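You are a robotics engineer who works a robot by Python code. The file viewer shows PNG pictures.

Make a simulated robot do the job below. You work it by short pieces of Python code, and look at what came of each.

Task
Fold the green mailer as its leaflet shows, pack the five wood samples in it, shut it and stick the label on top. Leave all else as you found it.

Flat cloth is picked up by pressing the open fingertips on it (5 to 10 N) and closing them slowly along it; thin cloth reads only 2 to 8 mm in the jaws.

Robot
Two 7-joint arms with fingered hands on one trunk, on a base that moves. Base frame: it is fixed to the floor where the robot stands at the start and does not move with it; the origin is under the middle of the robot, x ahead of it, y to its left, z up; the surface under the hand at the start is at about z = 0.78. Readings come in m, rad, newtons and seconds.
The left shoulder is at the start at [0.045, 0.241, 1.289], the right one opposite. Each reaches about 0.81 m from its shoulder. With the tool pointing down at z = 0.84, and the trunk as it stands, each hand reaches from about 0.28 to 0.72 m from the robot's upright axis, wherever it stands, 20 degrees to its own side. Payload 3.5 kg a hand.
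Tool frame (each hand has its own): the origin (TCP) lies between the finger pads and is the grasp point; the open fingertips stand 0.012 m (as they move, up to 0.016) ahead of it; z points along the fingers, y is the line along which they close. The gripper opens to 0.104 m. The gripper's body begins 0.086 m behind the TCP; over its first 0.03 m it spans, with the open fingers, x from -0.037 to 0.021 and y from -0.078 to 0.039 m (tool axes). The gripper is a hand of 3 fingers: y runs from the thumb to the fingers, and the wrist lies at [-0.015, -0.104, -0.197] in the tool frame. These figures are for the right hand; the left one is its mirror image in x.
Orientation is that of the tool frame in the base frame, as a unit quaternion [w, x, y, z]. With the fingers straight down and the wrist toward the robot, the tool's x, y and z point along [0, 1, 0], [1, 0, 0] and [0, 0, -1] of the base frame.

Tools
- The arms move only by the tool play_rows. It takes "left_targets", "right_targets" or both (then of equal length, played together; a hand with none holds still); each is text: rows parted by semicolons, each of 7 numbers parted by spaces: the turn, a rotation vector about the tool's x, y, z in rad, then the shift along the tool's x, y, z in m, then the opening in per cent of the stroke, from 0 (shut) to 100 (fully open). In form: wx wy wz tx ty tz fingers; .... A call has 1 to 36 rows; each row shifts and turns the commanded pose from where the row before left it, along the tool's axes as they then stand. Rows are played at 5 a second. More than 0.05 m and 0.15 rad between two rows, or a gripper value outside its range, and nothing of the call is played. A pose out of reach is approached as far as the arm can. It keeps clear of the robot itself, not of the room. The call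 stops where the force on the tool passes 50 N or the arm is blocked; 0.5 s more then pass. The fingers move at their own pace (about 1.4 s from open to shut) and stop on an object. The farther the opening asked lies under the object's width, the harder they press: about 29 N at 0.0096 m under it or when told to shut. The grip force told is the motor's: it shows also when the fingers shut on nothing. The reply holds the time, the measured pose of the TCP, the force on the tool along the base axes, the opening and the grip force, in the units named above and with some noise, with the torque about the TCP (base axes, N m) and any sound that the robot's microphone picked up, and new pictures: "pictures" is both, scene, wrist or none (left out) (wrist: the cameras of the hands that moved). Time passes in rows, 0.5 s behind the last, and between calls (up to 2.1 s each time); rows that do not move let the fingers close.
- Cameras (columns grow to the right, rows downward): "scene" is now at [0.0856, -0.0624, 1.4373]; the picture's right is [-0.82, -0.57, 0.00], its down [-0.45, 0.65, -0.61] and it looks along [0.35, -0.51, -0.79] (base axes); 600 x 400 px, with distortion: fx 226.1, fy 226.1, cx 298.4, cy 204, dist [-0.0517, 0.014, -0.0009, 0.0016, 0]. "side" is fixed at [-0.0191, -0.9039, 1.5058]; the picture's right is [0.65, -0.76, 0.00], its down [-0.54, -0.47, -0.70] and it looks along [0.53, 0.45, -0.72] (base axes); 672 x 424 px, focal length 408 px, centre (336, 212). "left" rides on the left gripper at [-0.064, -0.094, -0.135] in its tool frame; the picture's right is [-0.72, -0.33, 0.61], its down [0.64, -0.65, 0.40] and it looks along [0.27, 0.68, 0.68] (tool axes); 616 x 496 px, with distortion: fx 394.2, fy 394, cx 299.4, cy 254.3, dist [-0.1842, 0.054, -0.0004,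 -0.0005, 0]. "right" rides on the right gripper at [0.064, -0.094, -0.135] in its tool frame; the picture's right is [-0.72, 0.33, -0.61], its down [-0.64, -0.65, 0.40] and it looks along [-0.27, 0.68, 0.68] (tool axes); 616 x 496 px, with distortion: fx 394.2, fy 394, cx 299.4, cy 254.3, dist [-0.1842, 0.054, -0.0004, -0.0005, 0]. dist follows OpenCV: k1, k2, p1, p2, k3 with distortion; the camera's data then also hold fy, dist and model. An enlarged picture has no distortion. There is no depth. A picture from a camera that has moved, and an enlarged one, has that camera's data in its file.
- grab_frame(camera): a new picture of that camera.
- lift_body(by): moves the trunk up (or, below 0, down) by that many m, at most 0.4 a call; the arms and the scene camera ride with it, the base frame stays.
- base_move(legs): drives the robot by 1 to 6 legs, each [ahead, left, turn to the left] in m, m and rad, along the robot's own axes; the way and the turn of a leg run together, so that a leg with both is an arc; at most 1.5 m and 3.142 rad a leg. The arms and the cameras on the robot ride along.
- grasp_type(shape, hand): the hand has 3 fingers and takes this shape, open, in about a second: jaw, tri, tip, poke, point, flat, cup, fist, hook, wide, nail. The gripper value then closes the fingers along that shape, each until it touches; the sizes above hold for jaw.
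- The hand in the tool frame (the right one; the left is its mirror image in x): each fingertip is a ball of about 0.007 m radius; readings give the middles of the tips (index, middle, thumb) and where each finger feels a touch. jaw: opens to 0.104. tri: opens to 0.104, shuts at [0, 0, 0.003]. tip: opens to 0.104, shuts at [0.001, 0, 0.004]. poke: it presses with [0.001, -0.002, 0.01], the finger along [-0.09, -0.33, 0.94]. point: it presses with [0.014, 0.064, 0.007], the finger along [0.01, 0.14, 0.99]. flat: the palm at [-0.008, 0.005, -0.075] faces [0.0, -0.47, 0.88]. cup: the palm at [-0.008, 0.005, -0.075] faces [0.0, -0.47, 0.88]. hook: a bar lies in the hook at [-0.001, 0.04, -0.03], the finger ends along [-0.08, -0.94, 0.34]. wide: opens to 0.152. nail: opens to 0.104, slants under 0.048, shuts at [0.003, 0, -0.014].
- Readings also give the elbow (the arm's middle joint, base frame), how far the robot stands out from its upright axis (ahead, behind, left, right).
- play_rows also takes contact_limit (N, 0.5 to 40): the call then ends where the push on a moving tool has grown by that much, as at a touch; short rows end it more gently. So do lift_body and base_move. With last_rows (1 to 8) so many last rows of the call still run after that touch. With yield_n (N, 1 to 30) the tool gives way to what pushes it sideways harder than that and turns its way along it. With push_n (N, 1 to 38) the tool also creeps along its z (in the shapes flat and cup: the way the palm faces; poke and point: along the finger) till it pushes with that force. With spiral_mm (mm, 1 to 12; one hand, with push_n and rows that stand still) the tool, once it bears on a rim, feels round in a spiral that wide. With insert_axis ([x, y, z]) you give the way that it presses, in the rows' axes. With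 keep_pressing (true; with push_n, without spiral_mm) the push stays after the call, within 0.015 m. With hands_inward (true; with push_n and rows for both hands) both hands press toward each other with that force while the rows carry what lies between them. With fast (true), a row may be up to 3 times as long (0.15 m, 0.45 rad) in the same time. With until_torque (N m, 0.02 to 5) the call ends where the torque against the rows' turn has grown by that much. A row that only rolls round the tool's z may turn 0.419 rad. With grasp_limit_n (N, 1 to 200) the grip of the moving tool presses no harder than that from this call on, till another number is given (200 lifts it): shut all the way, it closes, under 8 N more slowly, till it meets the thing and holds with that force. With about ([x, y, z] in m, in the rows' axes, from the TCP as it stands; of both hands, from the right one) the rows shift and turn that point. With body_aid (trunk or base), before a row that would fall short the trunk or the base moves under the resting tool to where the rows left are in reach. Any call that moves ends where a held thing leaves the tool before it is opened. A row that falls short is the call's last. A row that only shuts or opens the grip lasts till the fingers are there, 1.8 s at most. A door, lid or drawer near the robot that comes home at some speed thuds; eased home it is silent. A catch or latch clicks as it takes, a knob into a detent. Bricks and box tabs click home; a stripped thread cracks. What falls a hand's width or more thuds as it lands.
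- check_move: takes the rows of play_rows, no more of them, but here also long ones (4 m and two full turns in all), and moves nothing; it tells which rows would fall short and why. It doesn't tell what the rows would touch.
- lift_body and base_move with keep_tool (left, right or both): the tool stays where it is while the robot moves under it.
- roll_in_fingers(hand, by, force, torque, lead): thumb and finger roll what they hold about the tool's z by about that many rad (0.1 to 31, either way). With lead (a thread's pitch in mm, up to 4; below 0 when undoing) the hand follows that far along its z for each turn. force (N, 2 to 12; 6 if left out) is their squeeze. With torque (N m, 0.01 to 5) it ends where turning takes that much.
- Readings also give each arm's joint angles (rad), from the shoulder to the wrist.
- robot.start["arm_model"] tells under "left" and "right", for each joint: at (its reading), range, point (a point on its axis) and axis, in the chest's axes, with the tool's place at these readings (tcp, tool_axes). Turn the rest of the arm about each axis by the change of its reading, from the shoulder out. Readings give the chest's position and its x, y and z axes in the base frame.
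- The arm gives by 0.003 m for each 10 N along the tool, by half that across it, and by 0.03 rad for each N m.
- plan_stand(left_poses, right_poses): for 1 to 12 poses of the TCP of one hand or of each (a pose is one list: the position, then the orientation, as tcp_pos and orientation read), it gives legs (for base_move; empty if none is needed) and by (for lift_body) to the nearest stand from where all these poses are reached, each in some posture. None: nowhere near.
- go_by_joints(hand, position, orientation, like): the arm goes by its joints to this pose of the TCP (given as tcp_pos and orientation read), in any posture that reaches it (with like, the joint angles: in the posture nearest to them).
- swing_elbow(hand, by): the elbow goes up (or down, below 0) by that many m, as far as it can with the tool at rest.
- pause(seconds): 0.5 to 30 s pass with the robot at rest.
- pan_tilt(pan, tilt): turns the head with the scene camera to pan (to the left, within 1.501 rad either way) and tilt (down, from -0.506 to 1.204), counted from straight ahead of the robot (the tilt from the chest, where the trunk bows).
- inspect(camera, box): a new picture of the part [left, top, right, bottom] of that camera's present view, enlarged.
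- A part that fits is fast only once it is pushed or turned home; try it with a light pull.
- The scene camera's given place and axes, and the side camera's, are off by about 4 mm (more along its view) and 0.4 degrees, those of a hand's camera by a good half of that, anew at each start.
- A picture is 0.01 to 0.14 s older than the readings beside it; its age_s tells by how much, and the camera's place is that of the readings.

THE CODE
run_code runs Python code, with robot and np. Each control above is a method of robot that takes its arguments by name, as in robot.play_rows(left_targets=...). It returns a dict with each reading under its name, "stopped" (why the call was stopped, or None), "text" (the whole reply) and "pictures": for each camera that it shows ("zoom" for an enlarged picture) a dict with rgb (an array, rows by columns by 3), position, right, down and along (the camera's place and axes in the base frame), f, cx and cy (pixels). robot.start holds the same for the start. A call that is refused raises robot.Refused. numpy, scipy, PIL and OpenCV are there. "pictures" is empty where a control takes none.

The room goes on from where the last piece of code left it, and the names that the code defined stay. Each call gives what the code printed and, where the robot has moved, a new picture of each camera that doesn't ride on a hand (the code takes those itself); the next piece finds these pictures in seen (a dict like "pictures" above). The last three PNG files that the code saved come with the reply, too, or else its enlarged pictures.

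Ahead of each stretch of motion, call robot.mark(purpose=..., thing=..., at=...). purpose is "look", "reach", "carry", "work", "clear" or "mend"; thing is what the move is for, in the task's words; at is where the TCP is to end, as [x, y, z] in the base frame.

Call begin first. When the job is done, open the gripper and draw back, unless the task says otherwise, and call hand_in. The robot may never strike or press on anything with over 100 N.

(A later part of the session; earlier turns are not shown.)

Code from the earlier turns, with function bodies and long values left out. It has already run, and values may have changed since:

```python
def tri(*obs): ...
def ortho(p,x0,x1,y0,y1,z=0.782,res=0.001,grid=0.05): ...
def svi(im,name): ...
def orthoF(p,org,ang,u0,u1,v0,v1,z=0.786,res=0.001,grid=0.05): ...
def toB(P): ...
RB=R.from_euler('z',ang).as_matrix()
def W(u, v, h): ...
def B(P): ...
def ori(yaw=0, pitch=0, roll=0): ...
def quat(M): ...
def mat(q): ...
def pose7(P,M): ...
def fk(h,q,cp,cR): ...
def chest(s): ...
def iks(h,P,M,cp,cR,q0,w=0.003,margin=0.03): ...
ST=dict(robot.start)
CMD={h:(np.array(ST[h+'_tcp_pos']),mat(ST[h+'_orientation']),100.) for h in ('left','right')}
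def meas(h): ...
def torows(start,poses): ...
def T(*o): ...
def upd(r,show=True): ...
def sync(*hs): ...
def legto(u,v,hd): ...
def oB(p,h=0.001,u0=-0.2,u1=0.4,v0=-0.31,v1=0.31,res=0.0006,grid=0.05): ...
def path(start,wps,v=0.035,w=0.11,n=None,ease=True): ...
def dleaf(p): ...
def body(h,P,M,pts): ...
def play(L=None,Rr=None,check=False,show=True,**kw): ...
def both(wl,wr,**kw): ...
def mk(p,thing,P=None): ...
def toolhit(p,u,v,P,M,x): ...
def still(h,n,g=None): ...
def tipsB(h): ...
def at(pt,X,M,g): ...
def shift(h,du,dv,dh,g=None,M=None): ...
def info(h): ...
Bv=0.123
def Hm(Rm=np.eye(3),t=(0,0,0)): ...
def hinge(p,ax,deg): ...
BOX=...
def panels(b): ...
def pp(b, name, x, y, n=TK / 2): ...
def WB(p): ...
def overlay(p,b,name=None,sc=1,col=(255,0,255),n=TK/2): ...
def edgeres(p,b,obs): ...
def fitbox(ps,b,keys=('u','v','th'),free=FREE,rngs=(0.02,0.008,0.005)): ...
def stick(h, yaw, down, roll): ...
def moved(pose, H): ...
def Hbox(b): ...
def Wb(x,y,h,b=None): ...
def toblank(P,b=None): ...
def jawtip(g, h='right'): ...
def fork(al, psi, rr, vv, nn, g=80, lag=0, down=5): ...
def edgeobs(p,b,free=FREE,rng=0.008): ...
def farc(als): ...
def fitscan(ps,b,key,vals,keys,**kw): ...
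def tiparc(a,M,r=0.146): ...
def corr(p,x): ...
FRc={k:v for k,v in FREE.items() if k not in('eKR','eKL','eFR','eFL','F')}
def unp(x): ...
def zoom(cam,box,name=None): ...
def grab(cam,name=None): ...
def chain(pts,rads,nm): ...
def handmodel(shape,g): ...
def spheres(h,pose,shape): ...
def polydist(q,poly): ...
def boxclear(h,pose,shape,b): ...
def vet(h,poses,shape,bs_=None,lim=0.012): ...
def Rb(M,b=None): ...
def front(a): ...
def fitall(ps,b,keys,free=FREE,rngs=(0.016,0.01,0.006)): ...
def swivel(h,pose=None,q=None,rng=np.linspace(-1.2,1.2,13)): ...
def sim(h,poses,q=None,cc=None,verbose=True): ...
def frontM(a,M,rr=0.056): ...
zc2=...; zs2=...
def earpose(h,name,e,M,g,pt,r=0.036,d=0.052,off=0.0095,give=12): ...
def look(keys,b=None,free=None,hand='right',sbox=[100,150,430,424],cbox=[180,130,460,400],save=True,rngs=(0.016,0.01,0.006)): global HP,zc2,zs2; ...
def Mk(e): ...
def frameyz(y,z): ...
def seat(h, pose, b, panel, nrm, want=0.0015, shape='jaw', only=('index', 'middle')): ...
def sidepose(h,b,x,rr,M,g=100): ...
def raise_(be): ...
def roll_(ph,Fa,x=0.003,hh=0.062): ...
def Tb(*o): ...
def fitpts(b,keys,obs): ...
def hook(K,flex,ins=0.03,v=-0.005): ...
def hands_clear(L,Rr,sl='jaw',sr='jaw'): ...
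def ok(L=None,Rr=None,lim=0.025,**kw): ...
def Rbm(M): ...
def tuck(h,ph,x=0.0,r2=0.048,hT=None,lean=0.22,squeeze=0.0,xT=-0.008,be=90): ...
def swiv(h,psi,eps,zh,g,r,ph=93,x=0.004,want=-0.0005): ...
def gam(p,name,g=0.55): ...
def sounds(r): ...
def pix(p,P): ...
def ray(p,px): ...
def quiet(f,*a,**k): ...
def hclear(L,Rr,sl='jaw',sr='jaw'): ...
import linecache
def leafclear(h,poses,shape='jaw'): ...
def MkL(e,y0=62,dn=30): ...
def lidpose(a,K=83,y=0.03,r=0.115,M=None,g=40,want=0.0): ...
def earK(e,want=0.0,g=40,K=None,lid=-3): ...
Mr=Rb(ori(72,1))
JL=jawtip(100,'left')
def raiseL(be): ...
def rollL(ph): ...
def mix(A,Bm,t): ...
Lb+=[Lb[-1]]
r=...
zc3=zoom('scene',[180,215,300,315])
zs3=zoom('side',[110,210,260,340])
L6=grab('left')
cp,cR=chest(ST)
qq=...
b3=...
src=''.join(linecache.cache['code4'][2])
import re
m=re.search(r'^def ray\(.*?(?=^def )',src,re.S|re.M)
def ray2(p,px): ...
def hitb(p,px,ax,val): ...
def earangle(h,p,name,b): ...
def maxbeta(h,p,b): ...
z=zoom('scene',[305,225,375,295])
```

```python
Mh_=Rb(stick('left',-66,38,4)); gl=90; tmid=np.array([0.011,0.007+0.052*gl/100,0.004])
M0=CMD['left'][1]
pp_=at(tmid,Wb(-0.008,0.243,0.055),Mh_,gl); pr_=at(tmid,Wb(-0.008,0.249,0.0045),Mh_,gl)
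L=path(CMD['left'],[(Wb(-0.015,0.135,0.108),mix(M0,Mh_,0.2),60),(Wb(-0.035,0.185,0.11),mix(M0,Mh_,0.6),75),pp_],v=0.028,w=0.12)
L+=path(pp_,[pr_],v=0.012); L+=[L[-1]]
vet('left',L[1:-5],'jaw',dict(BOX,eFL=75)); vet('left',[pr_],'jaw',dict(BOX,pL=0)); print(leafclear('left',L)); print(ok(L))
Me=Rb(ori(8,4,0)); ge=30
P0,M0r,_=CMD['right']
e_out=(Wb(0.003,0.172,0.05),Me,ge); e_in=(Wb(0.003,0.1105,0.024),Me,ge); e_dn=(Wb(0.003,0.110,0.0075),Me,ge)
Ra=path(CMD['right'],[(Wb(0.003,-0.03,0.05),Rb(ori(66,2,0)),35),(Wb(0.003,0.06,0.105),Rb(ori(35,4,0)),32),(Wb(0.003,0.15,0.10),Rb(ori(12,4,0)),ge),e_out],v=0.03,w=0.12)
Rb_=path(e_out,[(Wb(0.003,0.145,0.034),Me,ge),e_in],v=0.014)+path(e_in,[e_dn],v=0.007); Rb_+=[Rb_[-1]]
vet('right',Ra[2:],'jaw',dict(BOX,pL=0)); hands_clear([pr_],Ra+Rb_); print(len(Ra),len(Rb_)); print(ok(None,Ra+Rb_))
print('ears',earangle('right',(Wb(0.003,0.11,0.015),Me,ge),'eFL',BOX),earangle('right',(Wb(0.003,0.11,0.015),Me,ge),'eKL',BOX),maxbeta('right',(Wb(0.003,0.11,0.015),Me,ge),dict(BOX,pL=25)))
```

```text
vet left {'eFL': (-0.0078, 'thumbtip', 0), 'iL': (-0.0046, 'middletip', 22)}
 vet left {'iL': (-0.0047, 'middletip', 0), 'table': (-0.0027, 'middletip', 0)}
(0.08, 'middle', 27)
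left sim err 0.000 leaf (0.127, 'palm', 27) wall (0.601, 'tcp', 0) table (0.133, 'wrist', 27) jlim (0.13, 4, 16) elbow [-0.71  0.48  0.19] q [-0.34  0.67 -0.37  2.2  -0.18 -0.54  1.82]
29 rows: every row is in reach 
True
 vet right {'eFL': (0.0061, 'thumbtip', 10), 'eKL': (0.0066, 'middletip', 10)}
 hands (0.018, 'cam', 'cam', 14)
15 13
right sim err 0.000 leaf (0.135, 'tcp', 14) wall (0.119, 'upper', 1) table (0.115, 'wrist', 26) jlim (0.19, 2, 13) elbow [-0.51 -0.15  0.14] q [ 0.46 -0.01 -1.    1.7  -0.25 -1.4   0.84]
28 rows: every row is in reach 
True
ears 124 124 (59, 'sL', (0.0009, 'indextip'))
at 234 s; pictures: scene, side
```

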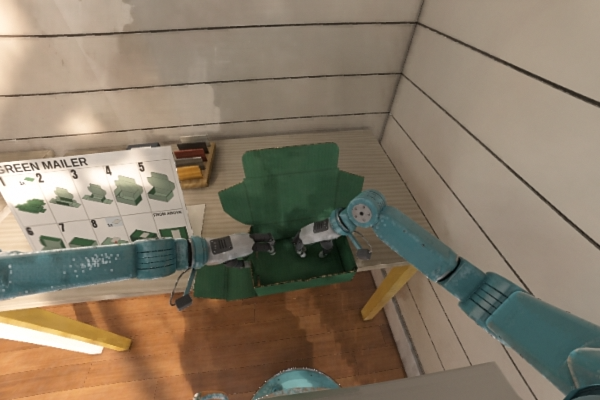

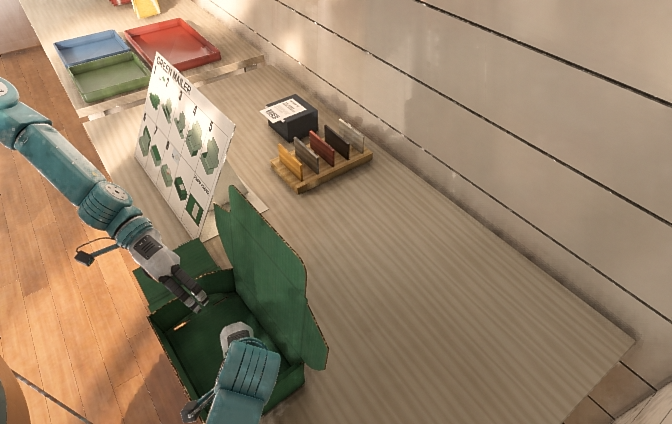

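```python
for yw,dn,rl,y in[(-66,26,2,0.255),(-76,28,2,0.255),(-76,28,-8,0.255),(-80,30,-15,0.258),(-72,22,-4,0.258)]:
    Mh_=Rb(stick('left',yw,dn,rl)); pr_=at(tmid,Wb(-0.012,y,0.0045),Mh_,gl); pp_=at(tmid,Wb(-0.012,y-0.007,0.06),Mh_,gl)
    L=path(CMD['left'],[(Wb(-0.015,0.135,0.108),mix(M0,Mh_,0.2),60),(Wb(-0.035,0.19,0.11),mix(M0,Mh_,0.6),75),pp_],v=0.028,w=0.12)+path(pp_,[pr_],v=0.012)
    print(yw,dn,rl,y,len(L),leafclear('left',L)); hands_clear([pr_],Ra+Rb_); vet('left',[pr_],'jaw',dict(BOX,pL=0)); sim('left',L)
    C,rad,nm=spheres('left',pr_,'jaw'); print('  thumb',[toblank(W(*c)).round(3) for c,n in zip(C,nm) if n=='thumbtip'])
```

```text
-66 26 2 0.255 28 (0.082, 'middle', 27)
 hands (0.059, 'cam', 'cam', 14)
 vet left {'iL': (-0.0048, 'middletip', 0), 'table': (-0.0028, 'middletip', 0)}
left sim err 0.000 leaf (0.131, 'palm', 27) wall (0.601, 'tcp', 0) table (0.129, 'wrist', 27) jlim (0.24, 4, 16) elbow [-0.74  0.45  0.18] q [-0.46  0.54 -0.19  2.06  0.31 -0.15  1.32]
  thumb [array([-0.109,  0.207,  0.019])]
-76 28 2 0.255 27 (0.079, 'middle', 26)
 hands (0.065, 'indextip', 'indextip', 14)
 vet left {'iL': (-0.0048, 'middletip', 0), 'table': (-0.0028, 'middletip', 0)}
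left sim err 0.000 leaf (0.122, 'palm', 26) wall (0.601, 'tcp', 0) table (0.117, 'wrist', 26) jlim (0.28, 4, 15) elbow [-0.7   0.52  0.22] q [-0.37  0.82 -0.32  2.02  0.44 -0.07  1.35]
  thumb [array([-0.116,  0.224,  0.018])]
-76 28 -8 0.255 25 (0.079, 'middle', 24)
 hands (0.066, 'indextip', 'indextip', 14)
 vet left {'iL': (-0.0048, 'middletip', 0), 'table': (-0.0028, 'middletip', 0)}
left sim err 0.000 leaf (0.122, 'palm', 24) wall (0.602, 'palm', 0) table (0.11, 'wrist', 24) jlim (0.34, 4, 11) elbow [-0.68  0.53  0.22] q [-0.3   0.89 -0.45  1.91  0.62  0.17  1.08]
  thumb [array([-0.119,  0.232,  0.002])]
-80 30 -15 0.258 23 (0.078, 'middle', 22)
 hands (0.069, 'indextip', 'indextip', 14)
 vet left {'iL': (-0.0048, 'middletip', 0), 'table': (-0.0028, 'middletip', 0)}
left sim err 0.000 leaf (0.118, 'palm', 22) wall (0.602, 'tcp', 0) table (0.097, 'wrist', 22) jlim (0.38, 4, 9) elbow [-0.63  0.56  0.25] q [-0.05  1.07 -0.79  1.82  0.77  0.38  0.95]
  thumb [array([-0.12,  0.25, -0.01])]
-72 22 -4 0.258 27 (0.08, 'middle', 25)
 hands (0.069, 'indextip', 'indextip', 14)
 vet left {'iL': (-0.0048, 'middletip', 0), 'table': (-0.0028, 'middletip', 0)}
left sim err 0.000 leaf (0.125, 'palm', 26) wall (0.601, 'tcp', 0) table (0.115, 'wrist', 26) jlim (0.35, 4, 13) elbow [-0.69  0.52  0.21] q [-0.33  0.83 -0.43  1.9   0.75  0.21  1.02]
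  thumb [array([-0.116,  0.225,  0.008])]
at 234 s; pictures: none, as the robot has not moved
```

```python
Mh_=Rb(stick('left',-74,27,-2)); pr_=at(tmid,Wb(-0.012,0.252,0.002),Mh_,gl); pp_=at(tmid,Wb(-0.012,0.246,0.062),Mh_,gl)
L=path(CMD['left'],[(Wb(-0.015,0.135,0.108),mix(M0,Mh_,0.2),60),(Wb(-0.035,0.19,0.11),mix(M0,Mh_,0.6),75),pp_],v=0.03,w=0.125)+path(pp_,[pr_],v=0.014); L+=[L[-1]]
if ok(L):
    mk('mend','left side of the mailer',pr_[0]); r=play(L,None); info('left')
    if not r['stopped']: CMD['left']=pr_
    b2=look(None,dict(BOX,pL=0),hand='left',cbox=[180,170,380,330])
```

```text
left sim err 0.000 leaf (0.123, 'palm', 25) wall (0.601, 'tcp', 0) table (0.115, 'wrist', 25) jlim (0.3, 4, 13) elbow [-0.7   0.51  0.21] q [-0.37  0.77 -0.34  1.97  0.5   0.02  1.22]
27 rows: every row is in reach 
t 239.9 stopped: None
left B [-0.3235  0.2465  0.0165] F [-3.2  2.1  8. ] w 0.0951 gf 0.0 elb [-0.7   0.5   0.21]
right B [-0.2391 -0.0256  0.0149] F [-1.2 -1.  21.7] w 0.0366 gf 0.0 elb [-0.47 -0.3   0.18]
>> ['left_touch: [-, [0.0122, 0.0552, 0.0121], -]', 'right_touch: [-, -, [0.0037, -0.029, 0.0123]]', "left joints allow a turn about the tool's z of: [6.283, -2.793]"]
tips [[-0.2708, 0.2573, 0.0236], [-0.2726, 0.2629, 0.0106], [-0.3745, 0.2268, 0.0123]] tool [[-0.0063, 0.0538, 0.0035], [0.0079, 0.0531, 0.004], [-0.0003, -0.0548, 0.0032]] T [ 0.14 -0.47  0.14]
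at 240 s; pictures: scene, side, a.png, b.png, c.png
```

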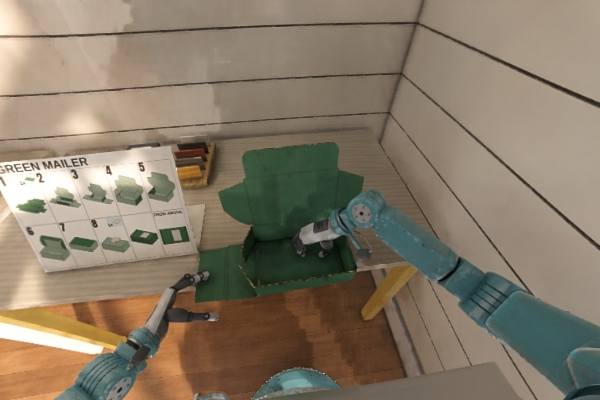

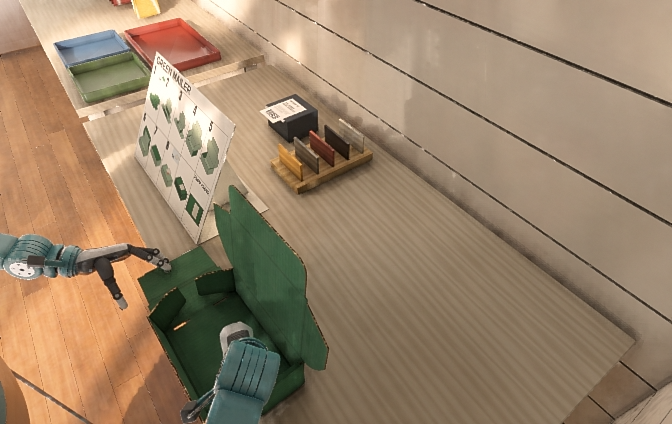

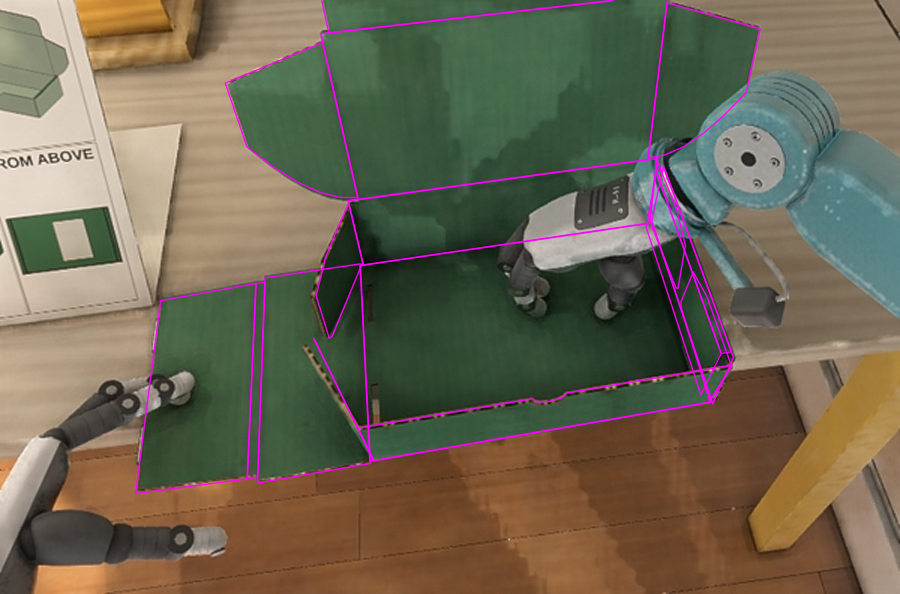

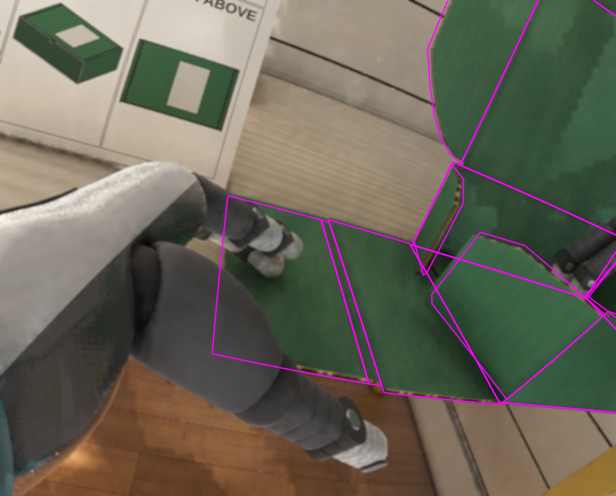

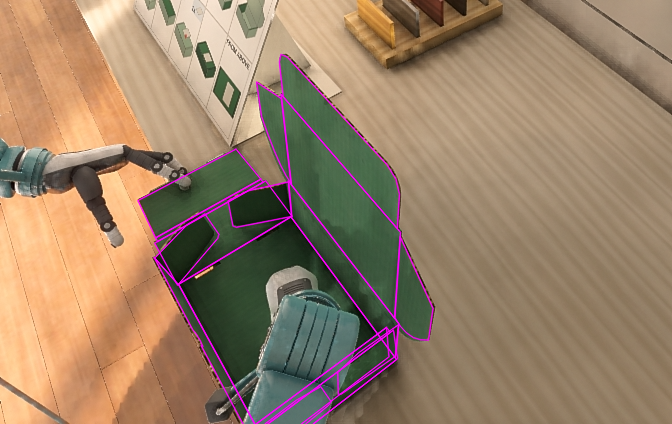

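```python
BOX.update(pL=0,eFL=64,eKL=69)
e_out=(Wb(0.002,0.178,0.052),Me,ge); e_in=(Wb(0.002,0.1095,0.024),Me,ge); e_dn=(Wb(0.002,0.109,0.0075),Me,ge)
Ra=path(CMD['right'],[(Wb(0.003,-0.03,0.05),Rb(ori(66,2,0)),35),(Wb(0.003,0.06,0.105),Rb(ori(35,4,0)),32),(Wb(0.002,0.158,0.102),Rb(ori(12,4,0)),ge),e_out],v=0.03,w=0.12)
Rb_=path(e_out,[(Wb(0.002,0.147,0.034),Me,ge),e_in],v=0.014)+path(e_in,[e_dn],v=0.007); Rb_+=[Rb_[-1]]
vet('right',Ra[2:],'jaw'); hands_clear([pr_],Ra+Rb_)
if ok(None,Ra+Rb_):
    mk('mend','left ears of the mailer',e_dn[0]); r=play(None,Ra+Rb_); info('right')
    if not r['stopped']: CMD['right']=e_dn
    b2=look(('u','v','th','K','lid','F'),dict(BOX,eFL=124,eKL=124),free=FRc|{'F':[2,7]},hand='left',cbox=[180,130,400,330])
```

```text
vet right {'eFL': (0.0091, 'thumbtip', 10)}
 hands (0.06, 'indextip', 'indextip', 14)
right sim err 0.000 leaf (0.131, 'tcp', 14) wall (0.119, 'upper', 1) table (0.115, 'wrist', 26) jlim (0.18, 2, 12) elbow [-0.51 -0.15  0.14] q [ 0.47 -0.01 -1.    1.7  -0.25 -1.41  0.84]
28 rows: every row is in reach 
t 246.0 stopped: None
left B [-0.323   0.2452  0.0184] F [-1.7 -0.2 13.3] w 0.0963 gf 0.0 elb [-0.7   0.51  0.21]
right B [-0.2543  0.123   0.0163] F [-5.6 -1.7 17.1] w 0.0313 gf 3.0 elb [-0.42 -0.19  0.18]
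>> ['left_touch: [-, [0.0145, 0.0578, 0.0121], -]', 'right_touch: [-, [-0.0197, 0.0505, -0.0319], [0.0016, -0.0252, 0.0112]]', "right joints allow a turn about the tool's z of: [0.873, -2.793]"]
tips [[-0.2376, 0.1322, 0.0137], [-0.2327, 0.1166, 0.0145], [-0.2755, 0.1179, 0.0132]] tool [[0.0058, 0.018, 0.0037], [-0.0105, 0.0198, 0.0029], [-0.0009, -0.0219, 0.0018]] T [-0.13  0.54  0.1 ]
{'u': -0.2481, 'v': 0.0113, 'th': 1.947, 'K': 83.0594, 'lid': 0.2307, 'F': 84.8327} n 180 rms mm 0.52
at 246 s; pictures: scene, side, a.png, b.png, c.png
```

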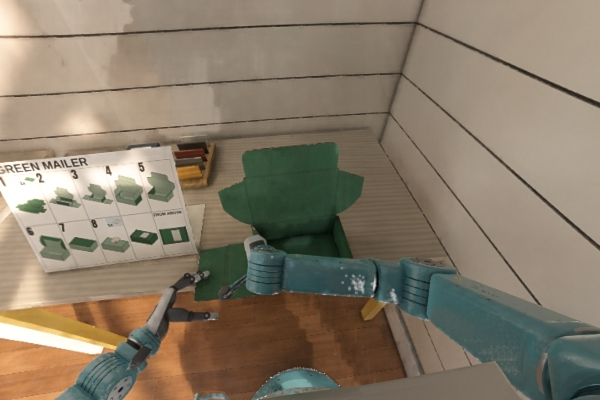

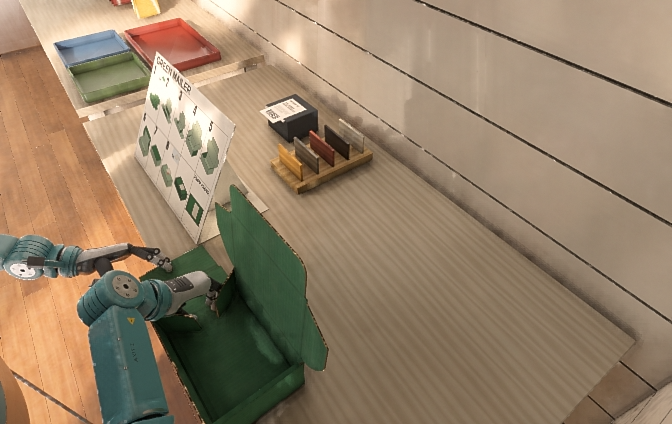

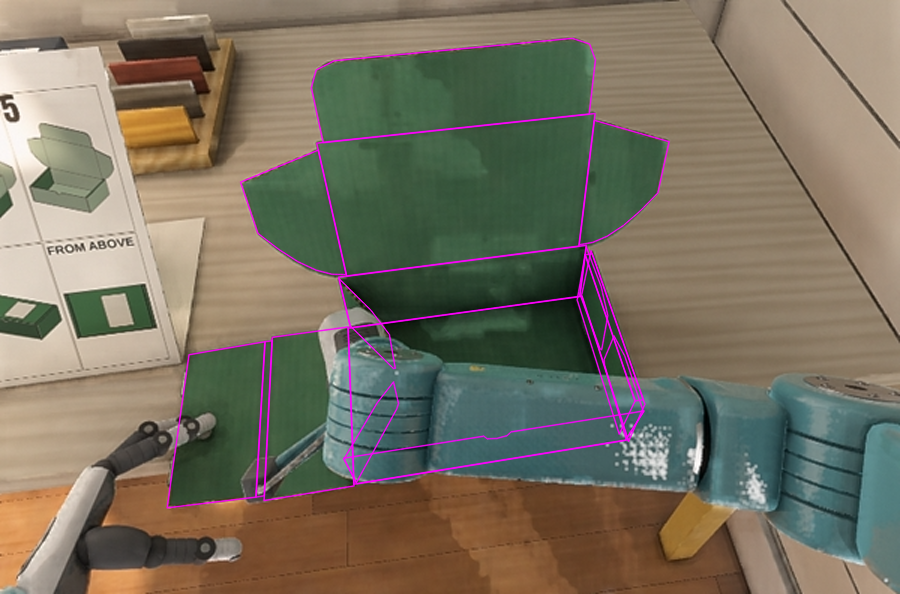

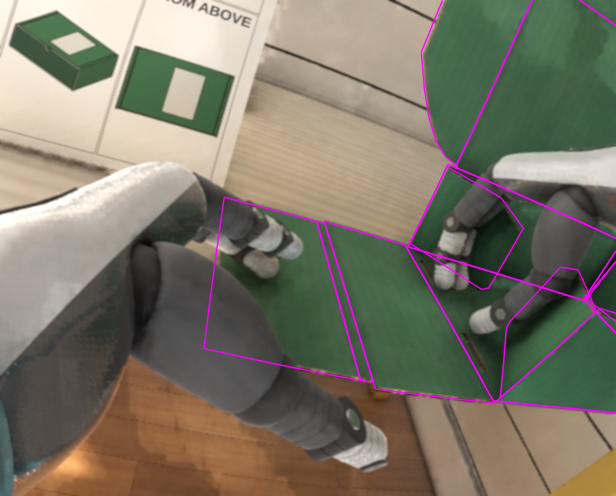

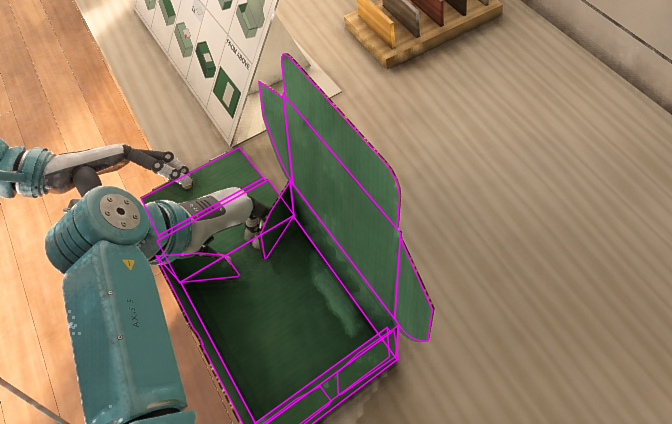

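```python
BOX.update({k:float(b2[k]) for k in('u','v','th','K','F','lid')}); BOX.update(eFL=124,eKL=124,pL=20)
RM=meas('right')+(30,); print(maxbeta('right',RM,BOX))
def raiseO(be,rr=0.058,x=None,want=0.001):
    b=dict(BOX,sL=be); x=np.interp(be,[0,25,65],[-0.058,-0.055,-0.04]) if x is None else x
    M=Rb(stick('left',-np.interp(be,[0,45,90],[60,66,77]),np.interp(be,[0,45,90],[-5,3,18]),np.interp(be,[0,45,90],[0,-4,-12]))); nrm=-panels(b)['sL'][0][:3,2]
    return seat('left',at(JL,WB(pp(b,'sL',x,Bv+rr,-0.022)),M,100),b,'sL',nrm,want=want),b
rs=[raiseO(be) for be in(0,12,25,38,50,62)]
s0=(rs[0][0][0]+[0,0,-0.007],rs[0][0][1],100); spre=(s0[0]+RB@[-0.046,0.008,0],s0[1],100)
La=path(CMD['left'],[at(tmid,Wb(-0.02,0.25,0.04),Rb(stick('left',-72,24,-2)),92),at(JL,Wb(-0.095,0.235,0.035),Rb(stick('left',-65,8,0)),100),spre,s0],v=0.022)
Lb=path(s0,[p for p,_ in rs],v=0.012); Lb+=[Lb[-1]]
vet('left',La[3:],'jaw',dict(BOX,pL=28)); vet('left',[p for p,_ in rs],'jaw',[b for _,b in rs]); hands_clear(La+Lb,[RM]); print([ (round(b['sL']),boxclear('right',RM,'jaw',b)['iL']) for _,b in rs[-2:]])
if ok(La+Lb):
    mk('mend','left side wall of the mailer',Lb[-1][0]); r=play(La,None,show=False); info('left')
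    print(r['stopped'],toblank(ST['left_tcp_pos']),toblank(La[-1][0]))
    if not r['stopped']:
        r=play(Lb,None,contact_limit=9); info('left')
    b2=look(None,rs[-1][1],hand='right',cbox=[180,130,400,330])
```

```text
(53, 'sL', (0.0005, 'indextip'))
 vet left {'iL': (-0.0047, 'middle', 2), 'sL': (0.008, 'indextip', 9), 'pL': (0.0084, 'index', 10)}
 vet left {'sL': (0.001, 'indextip', 0), 'pL': (0.0014, 'index', 0), 'iL': (0.0033, 'index', 0), 'table': (0.0105, 'middletip', 2)}
 hands (0.037, 'indextip', 'thumb', 23)
[(50, (0.0375, 'index')), (62, (0.0227, 'index'))]
left sim err 0.000 leaf (0.125, 'palm', 0) wall (0.643, 'tcp', 23) table (0.118, 'wrist', 0) jlim (0.42, 4, 2) elbow [-0.72  0.44  0.17] q [-0.36  0.54 -0.5   1.89  0.43  0.33  1.16]
25 rows: every row is in reach 
>> ['right_touch: [-, [-0.0182, 0.0507, -0.0317], [0.0016, -0.0264, 0.0112]]', "left joints allow a turn about the tool's z of: [1.396, -4.189]"]
tips [[-0.3134, 0.1933, -0.0144], [-0.3118, 0.1918, -0.0321], [-0.4133, 0.132, -0.022]] tool [[-0.0063, 0.0582, 0.0029], [0.0115, 0.0586, 0.0034], [0.0005, -0.0591, 0.0018]] T [ 0.03 -0.    0.01]
None [-0.1106607   0.15717848 -0.0213    ] [-0.11094778  0.15470825 -0.02178221]
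t 253.3 stopped: None
left B [-0.3509  0.1578  0.0416] F [ 1.8  1.8 -0.2] w 0.1009 gf 0.0 elb [-0.72  0.45  0.17]
right B [-0.2523  0.1216  0.0156] F [-4.7 -1.9 17.8] w 0.0324 gf 2.0 elb [-0.42 -0.19  0.18]
>> ['left_touch: [[-0.0098, 0.0541, 0.0077], -, -]', 'right_touch: [[0.0088, 0.0205, 0.0115], [-0.0182, 0.0508, -0.032], [0.0031, -0.0263, 0.011]]', "left joints allow a turn about the tool's z of: [6.283, -2.967]"]
tips [[-0.2995, 0.1728, 0.0528], [-0.2947, 0.1777, 0.0369], [-0.405, 0.1351, 0.0337]] tool [[-0.0053, 0.0543, 0.0037], [0.0115, 0.0586, 0.0034], [0.0005, -0.0591, 0.0018]] T [-0.07  0.07  0.06]
at 253 s; pictures: scene, side, a.png, b.png, c.png
```

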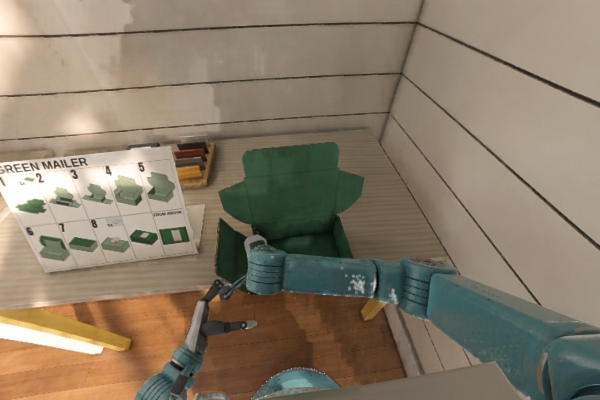

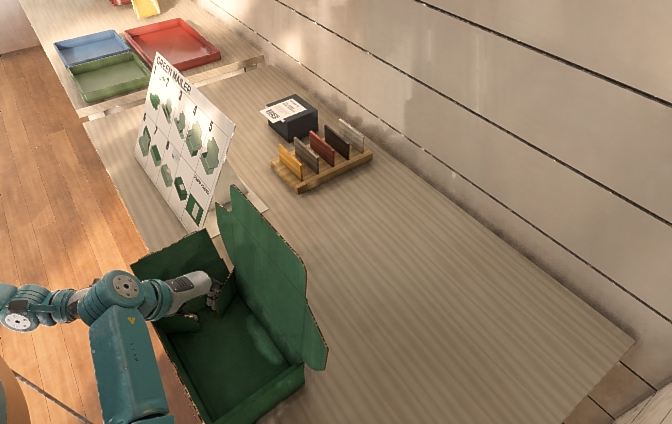

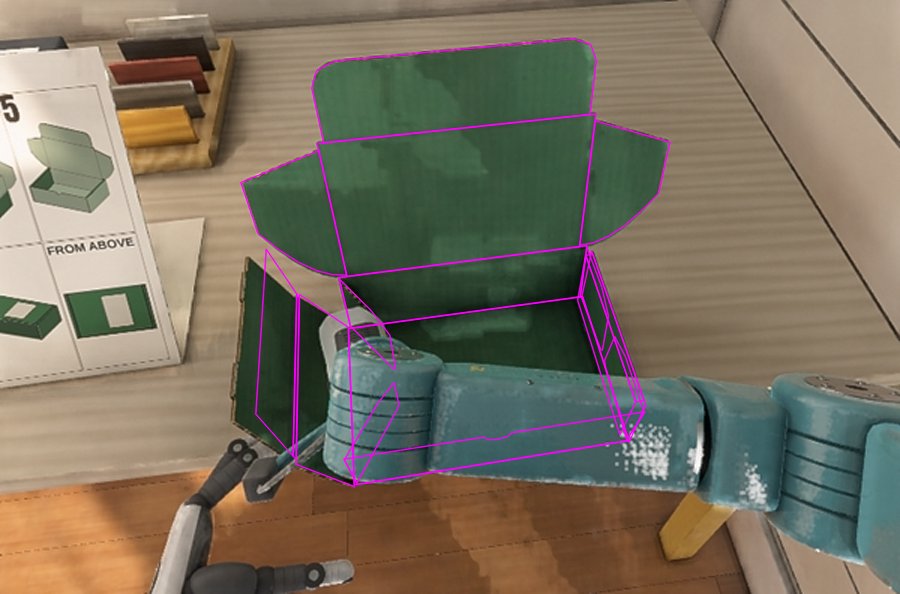

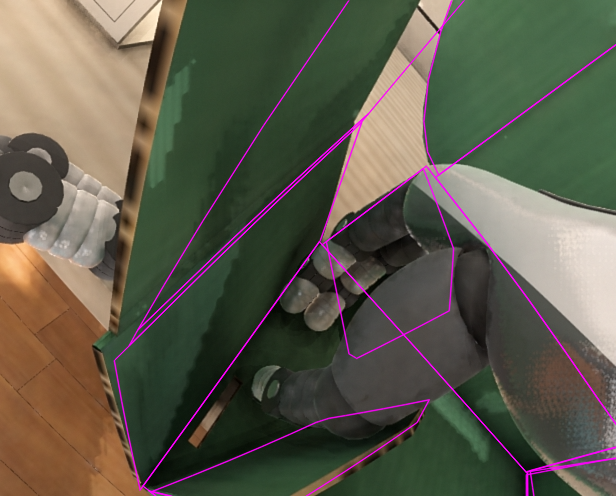

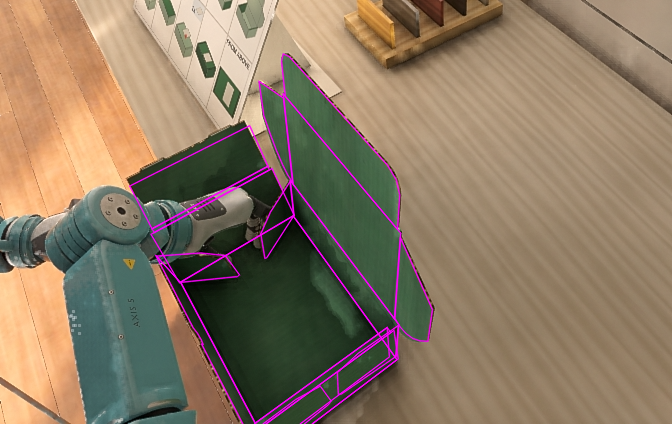

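```python
BOX.update(pL=15)
rs2=[raiseO(be) for be in(69,76)]
Lb=path(CMD['left'],[p for p,_ in rs2],v=0.006); Lb+=[Lb[-1]]
hands_clear(Lb,[RM])
if ok(Lb):
    mk('work','left side wall of the mailer',Lb[-1][0]); r=play(Lb,None,contact_limit=6); info('left'); info('right')
    b2=look(('sL','pL'),dict(BOX,sL=71),free={'iL':[0,1,2],'sL':[0,2]},hand='right',cbox=[180,130,400,330],rngs=(0.012,0.006))
```

```text
hands (0.023, 'indextip', 'thumb', 3)
left sim err 0.000 leaf (0.168, 'palm', 0) wall (0.635, 'tcp', 3) table (0.137, 'wrist', 2) jlim (0.56, 4, 3) elbow [-0.72  0.45  0.17] q [-0.35  0.57 -0.5   1.96  0.38  0.23  1.14]
5 rows: every row is in reach 
t 254.9 stopped: None
left B [-0.3513  0.1484  0.0474] F [ 1.5  1.5 -1.1] w 0.1016 gf 0.2 elb [-0.72  0.45  0.18]
right B [-0.2525  0.1219  0.0154] F [-4.  -3.1 17.9] w 0.0324 gf 2.7 elb [-0.42 -0.19  0.18]
>> ['left_touch: [[-0.0088, 0.0504, 0.0111], -, -]', 'right_touch: [[0.0103, 0.0207, 0.0087], [-0.0177, 0.0526, -0.0324], [0.0029, -0.0262, 0.0109]]', "left joints allow a turn about the tool's z of: [5.061, -2.793]"]
tips [[-0.3047, 0.1549, 0.0593], [-0.2938, 0.1648, 0.0449], [-0.4066, 0.1302, 0.0372]] tool [[-0.0059, 0.0478, 0.0058], [0.0115, 0.0586, 0.0034], [0.0005, -0.0591, 0.0018]] T [-0.03  0.04  0.12]
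tips [[-0.2336, 0.1307, 0.0137], [-0.2291, 0.1162, 0.0124], [-0.2741, 0.1176, 0.0118]] tool [[0.0051, 0.0201, 0.0029], [-0.01, 0.0217, 0.0042], [-0.0002, -0.0222, 0.0023]] T [-0.06  0.43 -0.02]
{'sL': 72.598, 'pL': 16.1897} n 41 rms mm 1.33
at 255 s; pictures: scene, side, a.png, b.png, c.png
```

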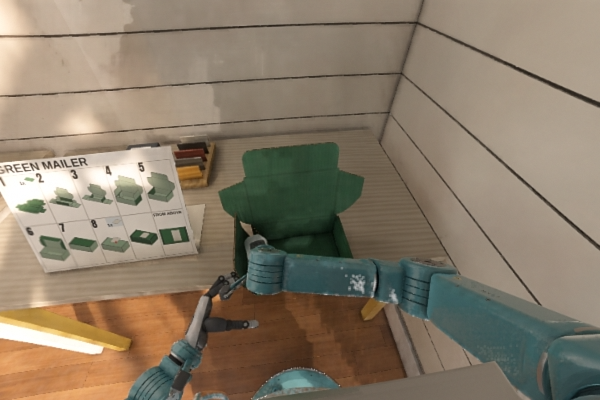

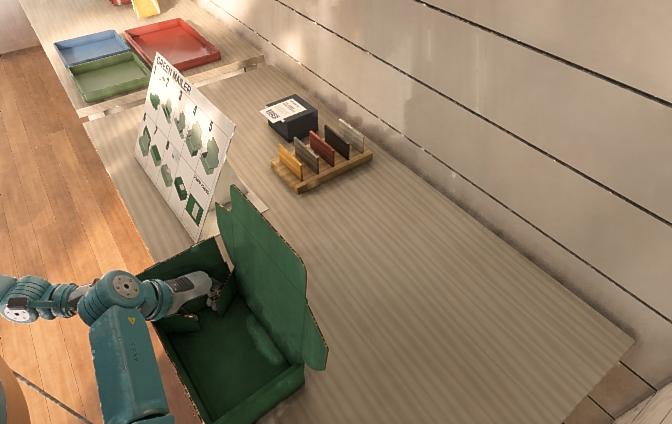

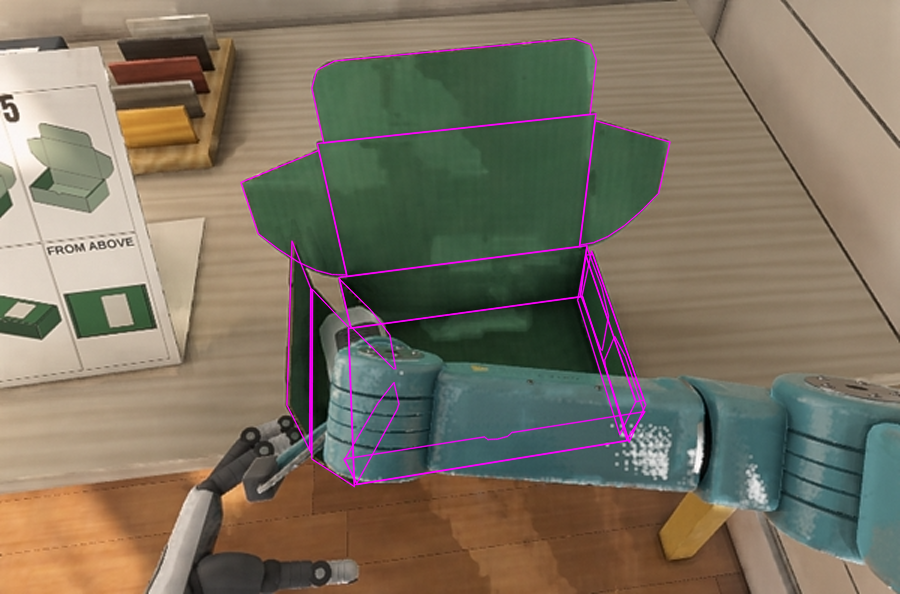

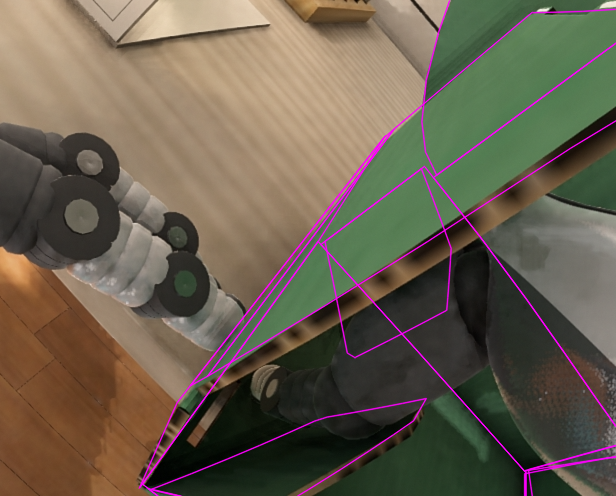

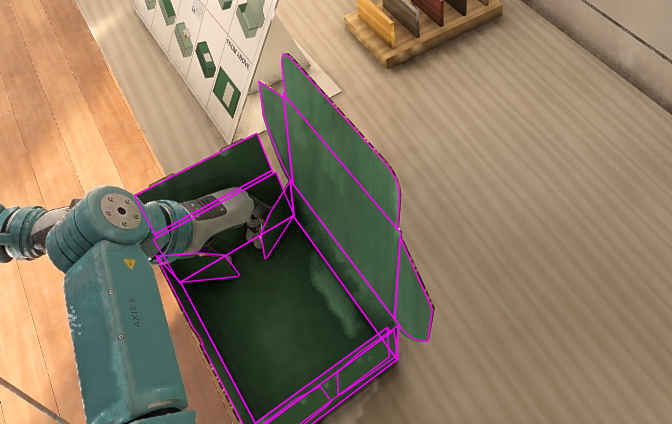

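```python
BOX.update(pL=16)
L=path(CMD['left'],[raiseO(be,want=0.0)[0] for be in(62,50,38.5)],v=0.012)
def slope(h):
    b=dict(BOX,sL=39)
    for c in np.arange(0.109,0.2,0.0005):
        p=(Wb(0.002,c,h),Me,ge)
        if boxclear('right',p,'jaw',b)['sL'][0]<-0.0003: return p
ex=[(Wb(0.002,0.116,0.0135),Me,ge)]+[slope(h) for h in(0.019,0.028,0.04)]
print([toblank(p[0]).round(4).tolist() for p in ex]); ce=toblank(ex[-1][0])[1]
print('ears at end',earangle('right',ex[-1],'eFL',BOX),earangle('right',ex[-1],'eKL',BOX))
R1=path(CMD['right'],ex,v=0.0075)[:-1]
R2=path(R1[-1],[(Wb(0.002,ce+0.008,0.07),Me,ge),(Wb(0.002,ce-0.003,0.105),Rb(ori(14,4,0)),ge),(Wb(0.003,0.06,0.108),Rb(ori(38,3,0)),32),(Wb(0.005,-0.03,0.055),Rb(ori(68,1,0)),35),(Wb(0.005,-0.04,0.024),Mr,35)],v=0.03,w=0.12)
R2+=path(R2[-1],[(Wb(0.005,-0.04,0.007),Mr,35)],v=0.007); R2+=[R2[-1]]
vet('right',R2[1:-4],'jaw',dict(BOX,sL=39,eFL=80,eKL=78)); hands_clear([L[-1]],R1+R2); print(len(L),len(R1),len(R2))
if ok(L) and ok(None,R1+R2):
    mk('mend','left side wall of the mailer',L[-1][0]); r=play(L,None,show=False)
    mk('reach','floor of the mailer',R2[-1][0]); r=play(None,R1+R2); info('right')
    if not r['stopped']: CMD['right']=R2[-1]
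    b2=look(('u','v','th','K','lid','F','sL','pL'),dict(BOX,sL=39,eFL=80,eKL=78),free=FRc|{'F':[2,7],'sL':[0,2]},hand='right',cbox=[180,130,400,330])
```

```text
[[0.002, 0.116, 0.0135], [0.002, 0.1205, 0.019], [0.002, 0.1315, 0.028], [0.002, 0.1465, 0.04]]
ears at end 82 82
 vet right {'eFL': (0.0074, 'thumb', 0), 'eKL': (0.0039, 'middletip', 0), 'sL': (0.0094, 'indextip', 0), 'base': (0.0047, 'thumbtip', 16), 'table': (0.0067, 'thumbtip', 16)}
 hands (0.029, 'indextip', 'thumbtip', 9)
5 9 22
left sim err 0.000 leaf (0.168, 'palm', 1) wall (0.637, 'tcp', 0) table (0.137, 'wrist', 0) jlim (0.57, 4, 0) elbow [-0.73  0.43  0.17] q [-0.38  0.47 -0.51  1.75  0.44  0.52  1.22]
5 rows: every row is in reach 
right sim err 0.000 leaf (0.15, 'palm', 9) wall (0.069, 'upper', 22) table (0.114, 'wrist', 29) jlim (0.37, 6, 12) elbow [-0.43 -0.35  0.26] q [ 0.97  0.7  -1.3   1.71  1.27 -0.81 -0.44]
31 rows: every row is in reach 
>> ['right_touch: [-, [-0.0177, 0.0504, -0.032], [0.0017, -0.0255, 0.0109]]', "left joints allow a turn about the tool's z of: [6.283, -3.84]"]
t 259.4 stopped: stopped in row 12 (right hand): the held thing left the tool; the commanded pose is now the measured one
left B [-0.3583  0.1638  0.0235] F [0.4 0.2 0.4] w 0.1035 gf 0.1 elb [-0.73  0.43  0.17]
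right B [-0.2505  0.1605  0.0467] F [-0.   0.6 -0.2] w 0.0328 gf 0.0 elb [-0.41 -0.15  0.2 ]
>> ["right joints allow a turn about the tool's z of: [0.698, -2.618]", 'stopped in row 12 (right hand): the held thing left the tool; the commanded pose is now the measured one']
tips [[-0.2287, 0.1706, 0.0447], [-0.2251, 0.1542, 0.044], [-0.2733, 0.1567, 0.0422]] tool [[0.0059, 0.0232, 0.0036], [-0.0109, 0.0236, 0.0042], [0.0005, -0.0233, 0.003]] T [-0.02  0.01  0.01]
{'u': -0.2444, 'v': 0.012, 'th': 3.3442, 'K': 81.9545, 'lid': 1.6601, 'F': -847.855, 'sL': 38.8002, 'pL': 10.1721} n 194 rms mm 0.85
at 259 s; pictures: scene, side, a.png, b.png, c.png
```

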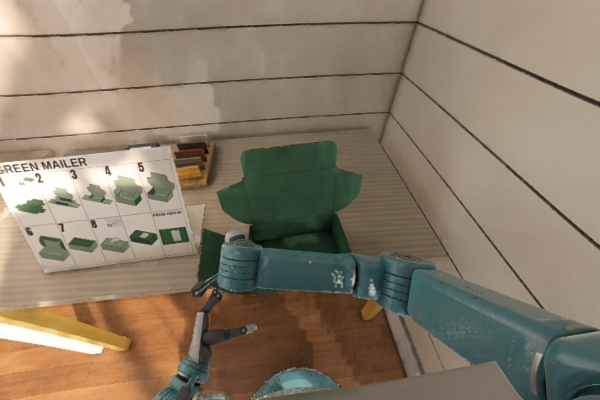

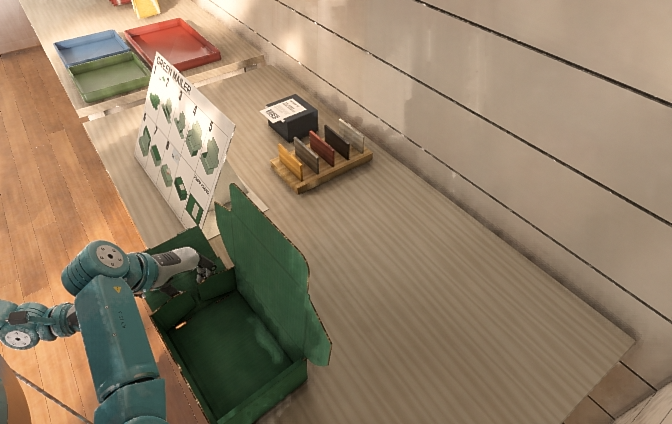

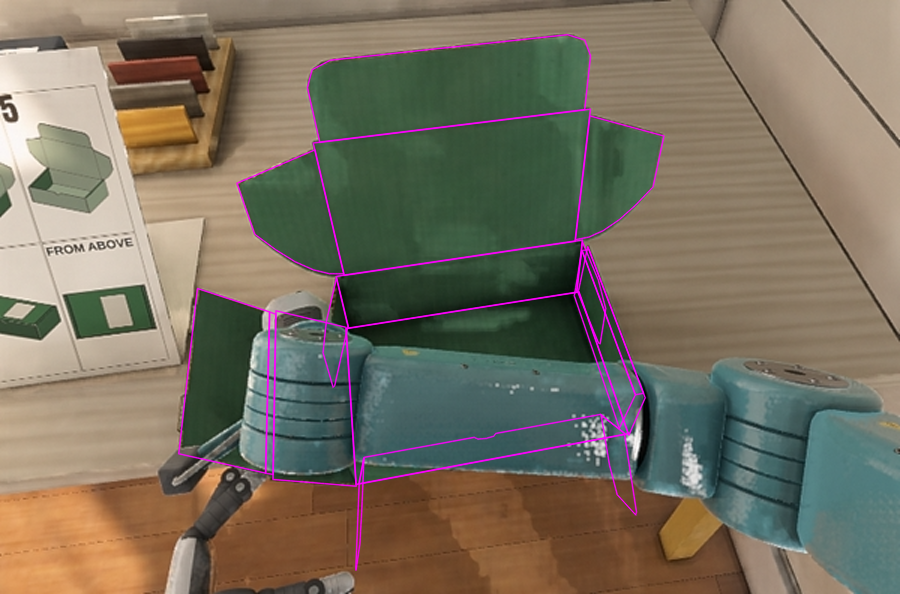

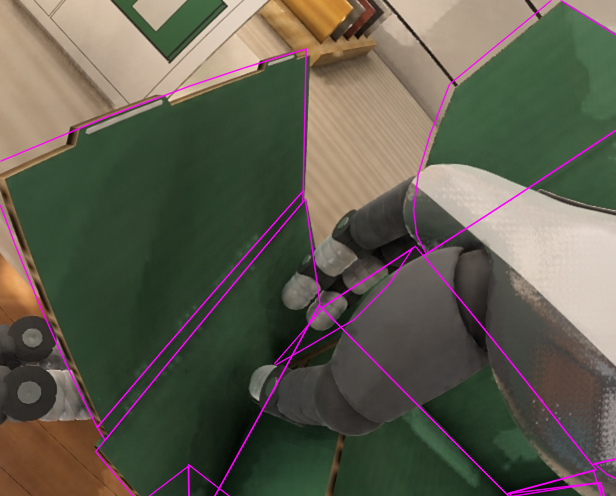

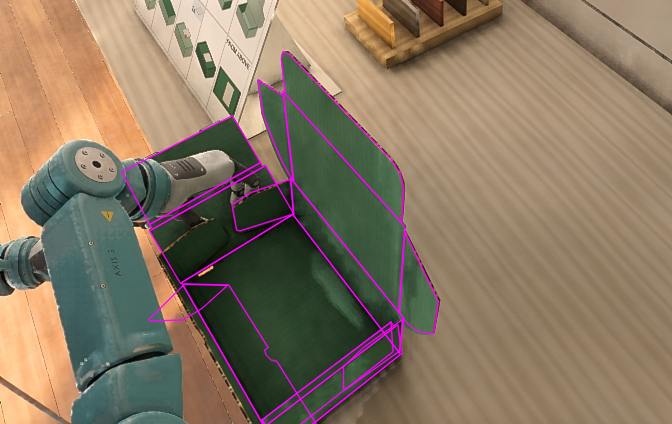

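```python
b2=fitall([zs2,zc2,HP],dict(BOX,u=-0.2444,v=0.012,th=3.3,sL=39,pL=10),('u','v','th','K','lid','sL','pL'),free=FRc|{'sL':[0,2]},rngs=(0.008,0.005))
BOX.update({k:float(b2[k]) for k in('u','v','th','K','lid','sL','pL')}); BOX.update(eFL=78,eKL=77)
CMD['right']=meas('right')+(30,); ce=toblank(CMD['right'][0])[1]
R2=path(CMD['right'],[(Wb(0.002,ce+0.006,0.075),Me,ge),(Wb(0.002,ce-0.008,0.106),Rb(ori(14,4,0)),ge),(Wb(0.003,0.06,0.108),Rb(ori(38,3,0)),32),(Wb(0.005,-0.03,0.055),Rb(ori(68,1,0)),35),(Wb(0.005,-0.04,0.024),Mr,35)],v=0.03,w=0.12)
R2+=path(R2[-1],[(Wb(0.005,-0.04,0.007),Mr,35)],v=0.007); R2+=[R2[-1]]
vet('right',R2[1:-4],'jaw')
if ok(None,R2):
    mk('reach','floor of the mailer',R2[-1][0]); r=play(None,R2); info('right')
    if not r['stopped']: CMD['right']=R2[-1]
    b2=look(('u','v','th','K','lid','F','sL','pL'),free=FRc|{'F':[2,7],'sL':[0,2]},hand='right',cbox=[180,130,400,330],rngs=(0.008,0.005))
```

```text
{'u': -0.2443, 'v': 0.012, 'th': 3.3568, 'K': 82.0536, 'lid': 1.5536, 'sL': 38.7596, 'pL': 10.2237} n 190 rms mm 0.7
 vet right {'eFL': (0.0074, 'thumb', 0), 'eKL': (0.0028, 'middletip', 0), 'base': (0.0047, 'thumbtip', 15), 'table': (0.0067, 'thumbtip', 15)}
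right sim err 0.000 leaf (0.15, 'palm', 0) wall (0.071, 'upper', 12) table (0.114, 'wrist', 19) jlim (0.37, 2, 1) elbow [-0.42 -0.35  0.26] q [ 0.98  0.69 -1.3   1.7   1.27 -0.81 -0.45]
21 rows: every row is in reach 
t 263.9 stopped: None
left B [-0.3587  0.1651  0.023 ] F [ 0.  -0.6  0.2] w 0.1017 gf 0.0 elb [-0.73  0.43  0.17]
right B [-0.2347 -0.0275  0.0144] F [-0.5 -0.8 16.9] w 0.0368 gf 0.0 elb [-0.42 -0.35  0.27]
>> ['right_touch: [-, -, [0.0044, -0.0293, 0.0119]]', "right joints allow a turn about the tool's z of: [2.443, -2.618]"]
tips [[-0.2338, -0.0019, 0.0117], [-0.2172, -0.0059, 0.0108], [-0.2426, -0.0517, 0.0118]] tool [[0.0059, 0.0249, 0.003], [-0.0111, 0.0254, 0.0039], [0.0013, -0.0254, 0.0023]] T [-0.47  0.2   0.  ]
{'u': -0.2438, 'v': 0.0112, 'th': 3.4494, 'K': 81.8965, 'lid': 1.8712, 'F': -619.6917, 'sL': 36.0192, 'pL': 12.8154} n 191 rms mm 0.59
at 264 s; pictures: scene, side, a.png, b.png, c.png
```

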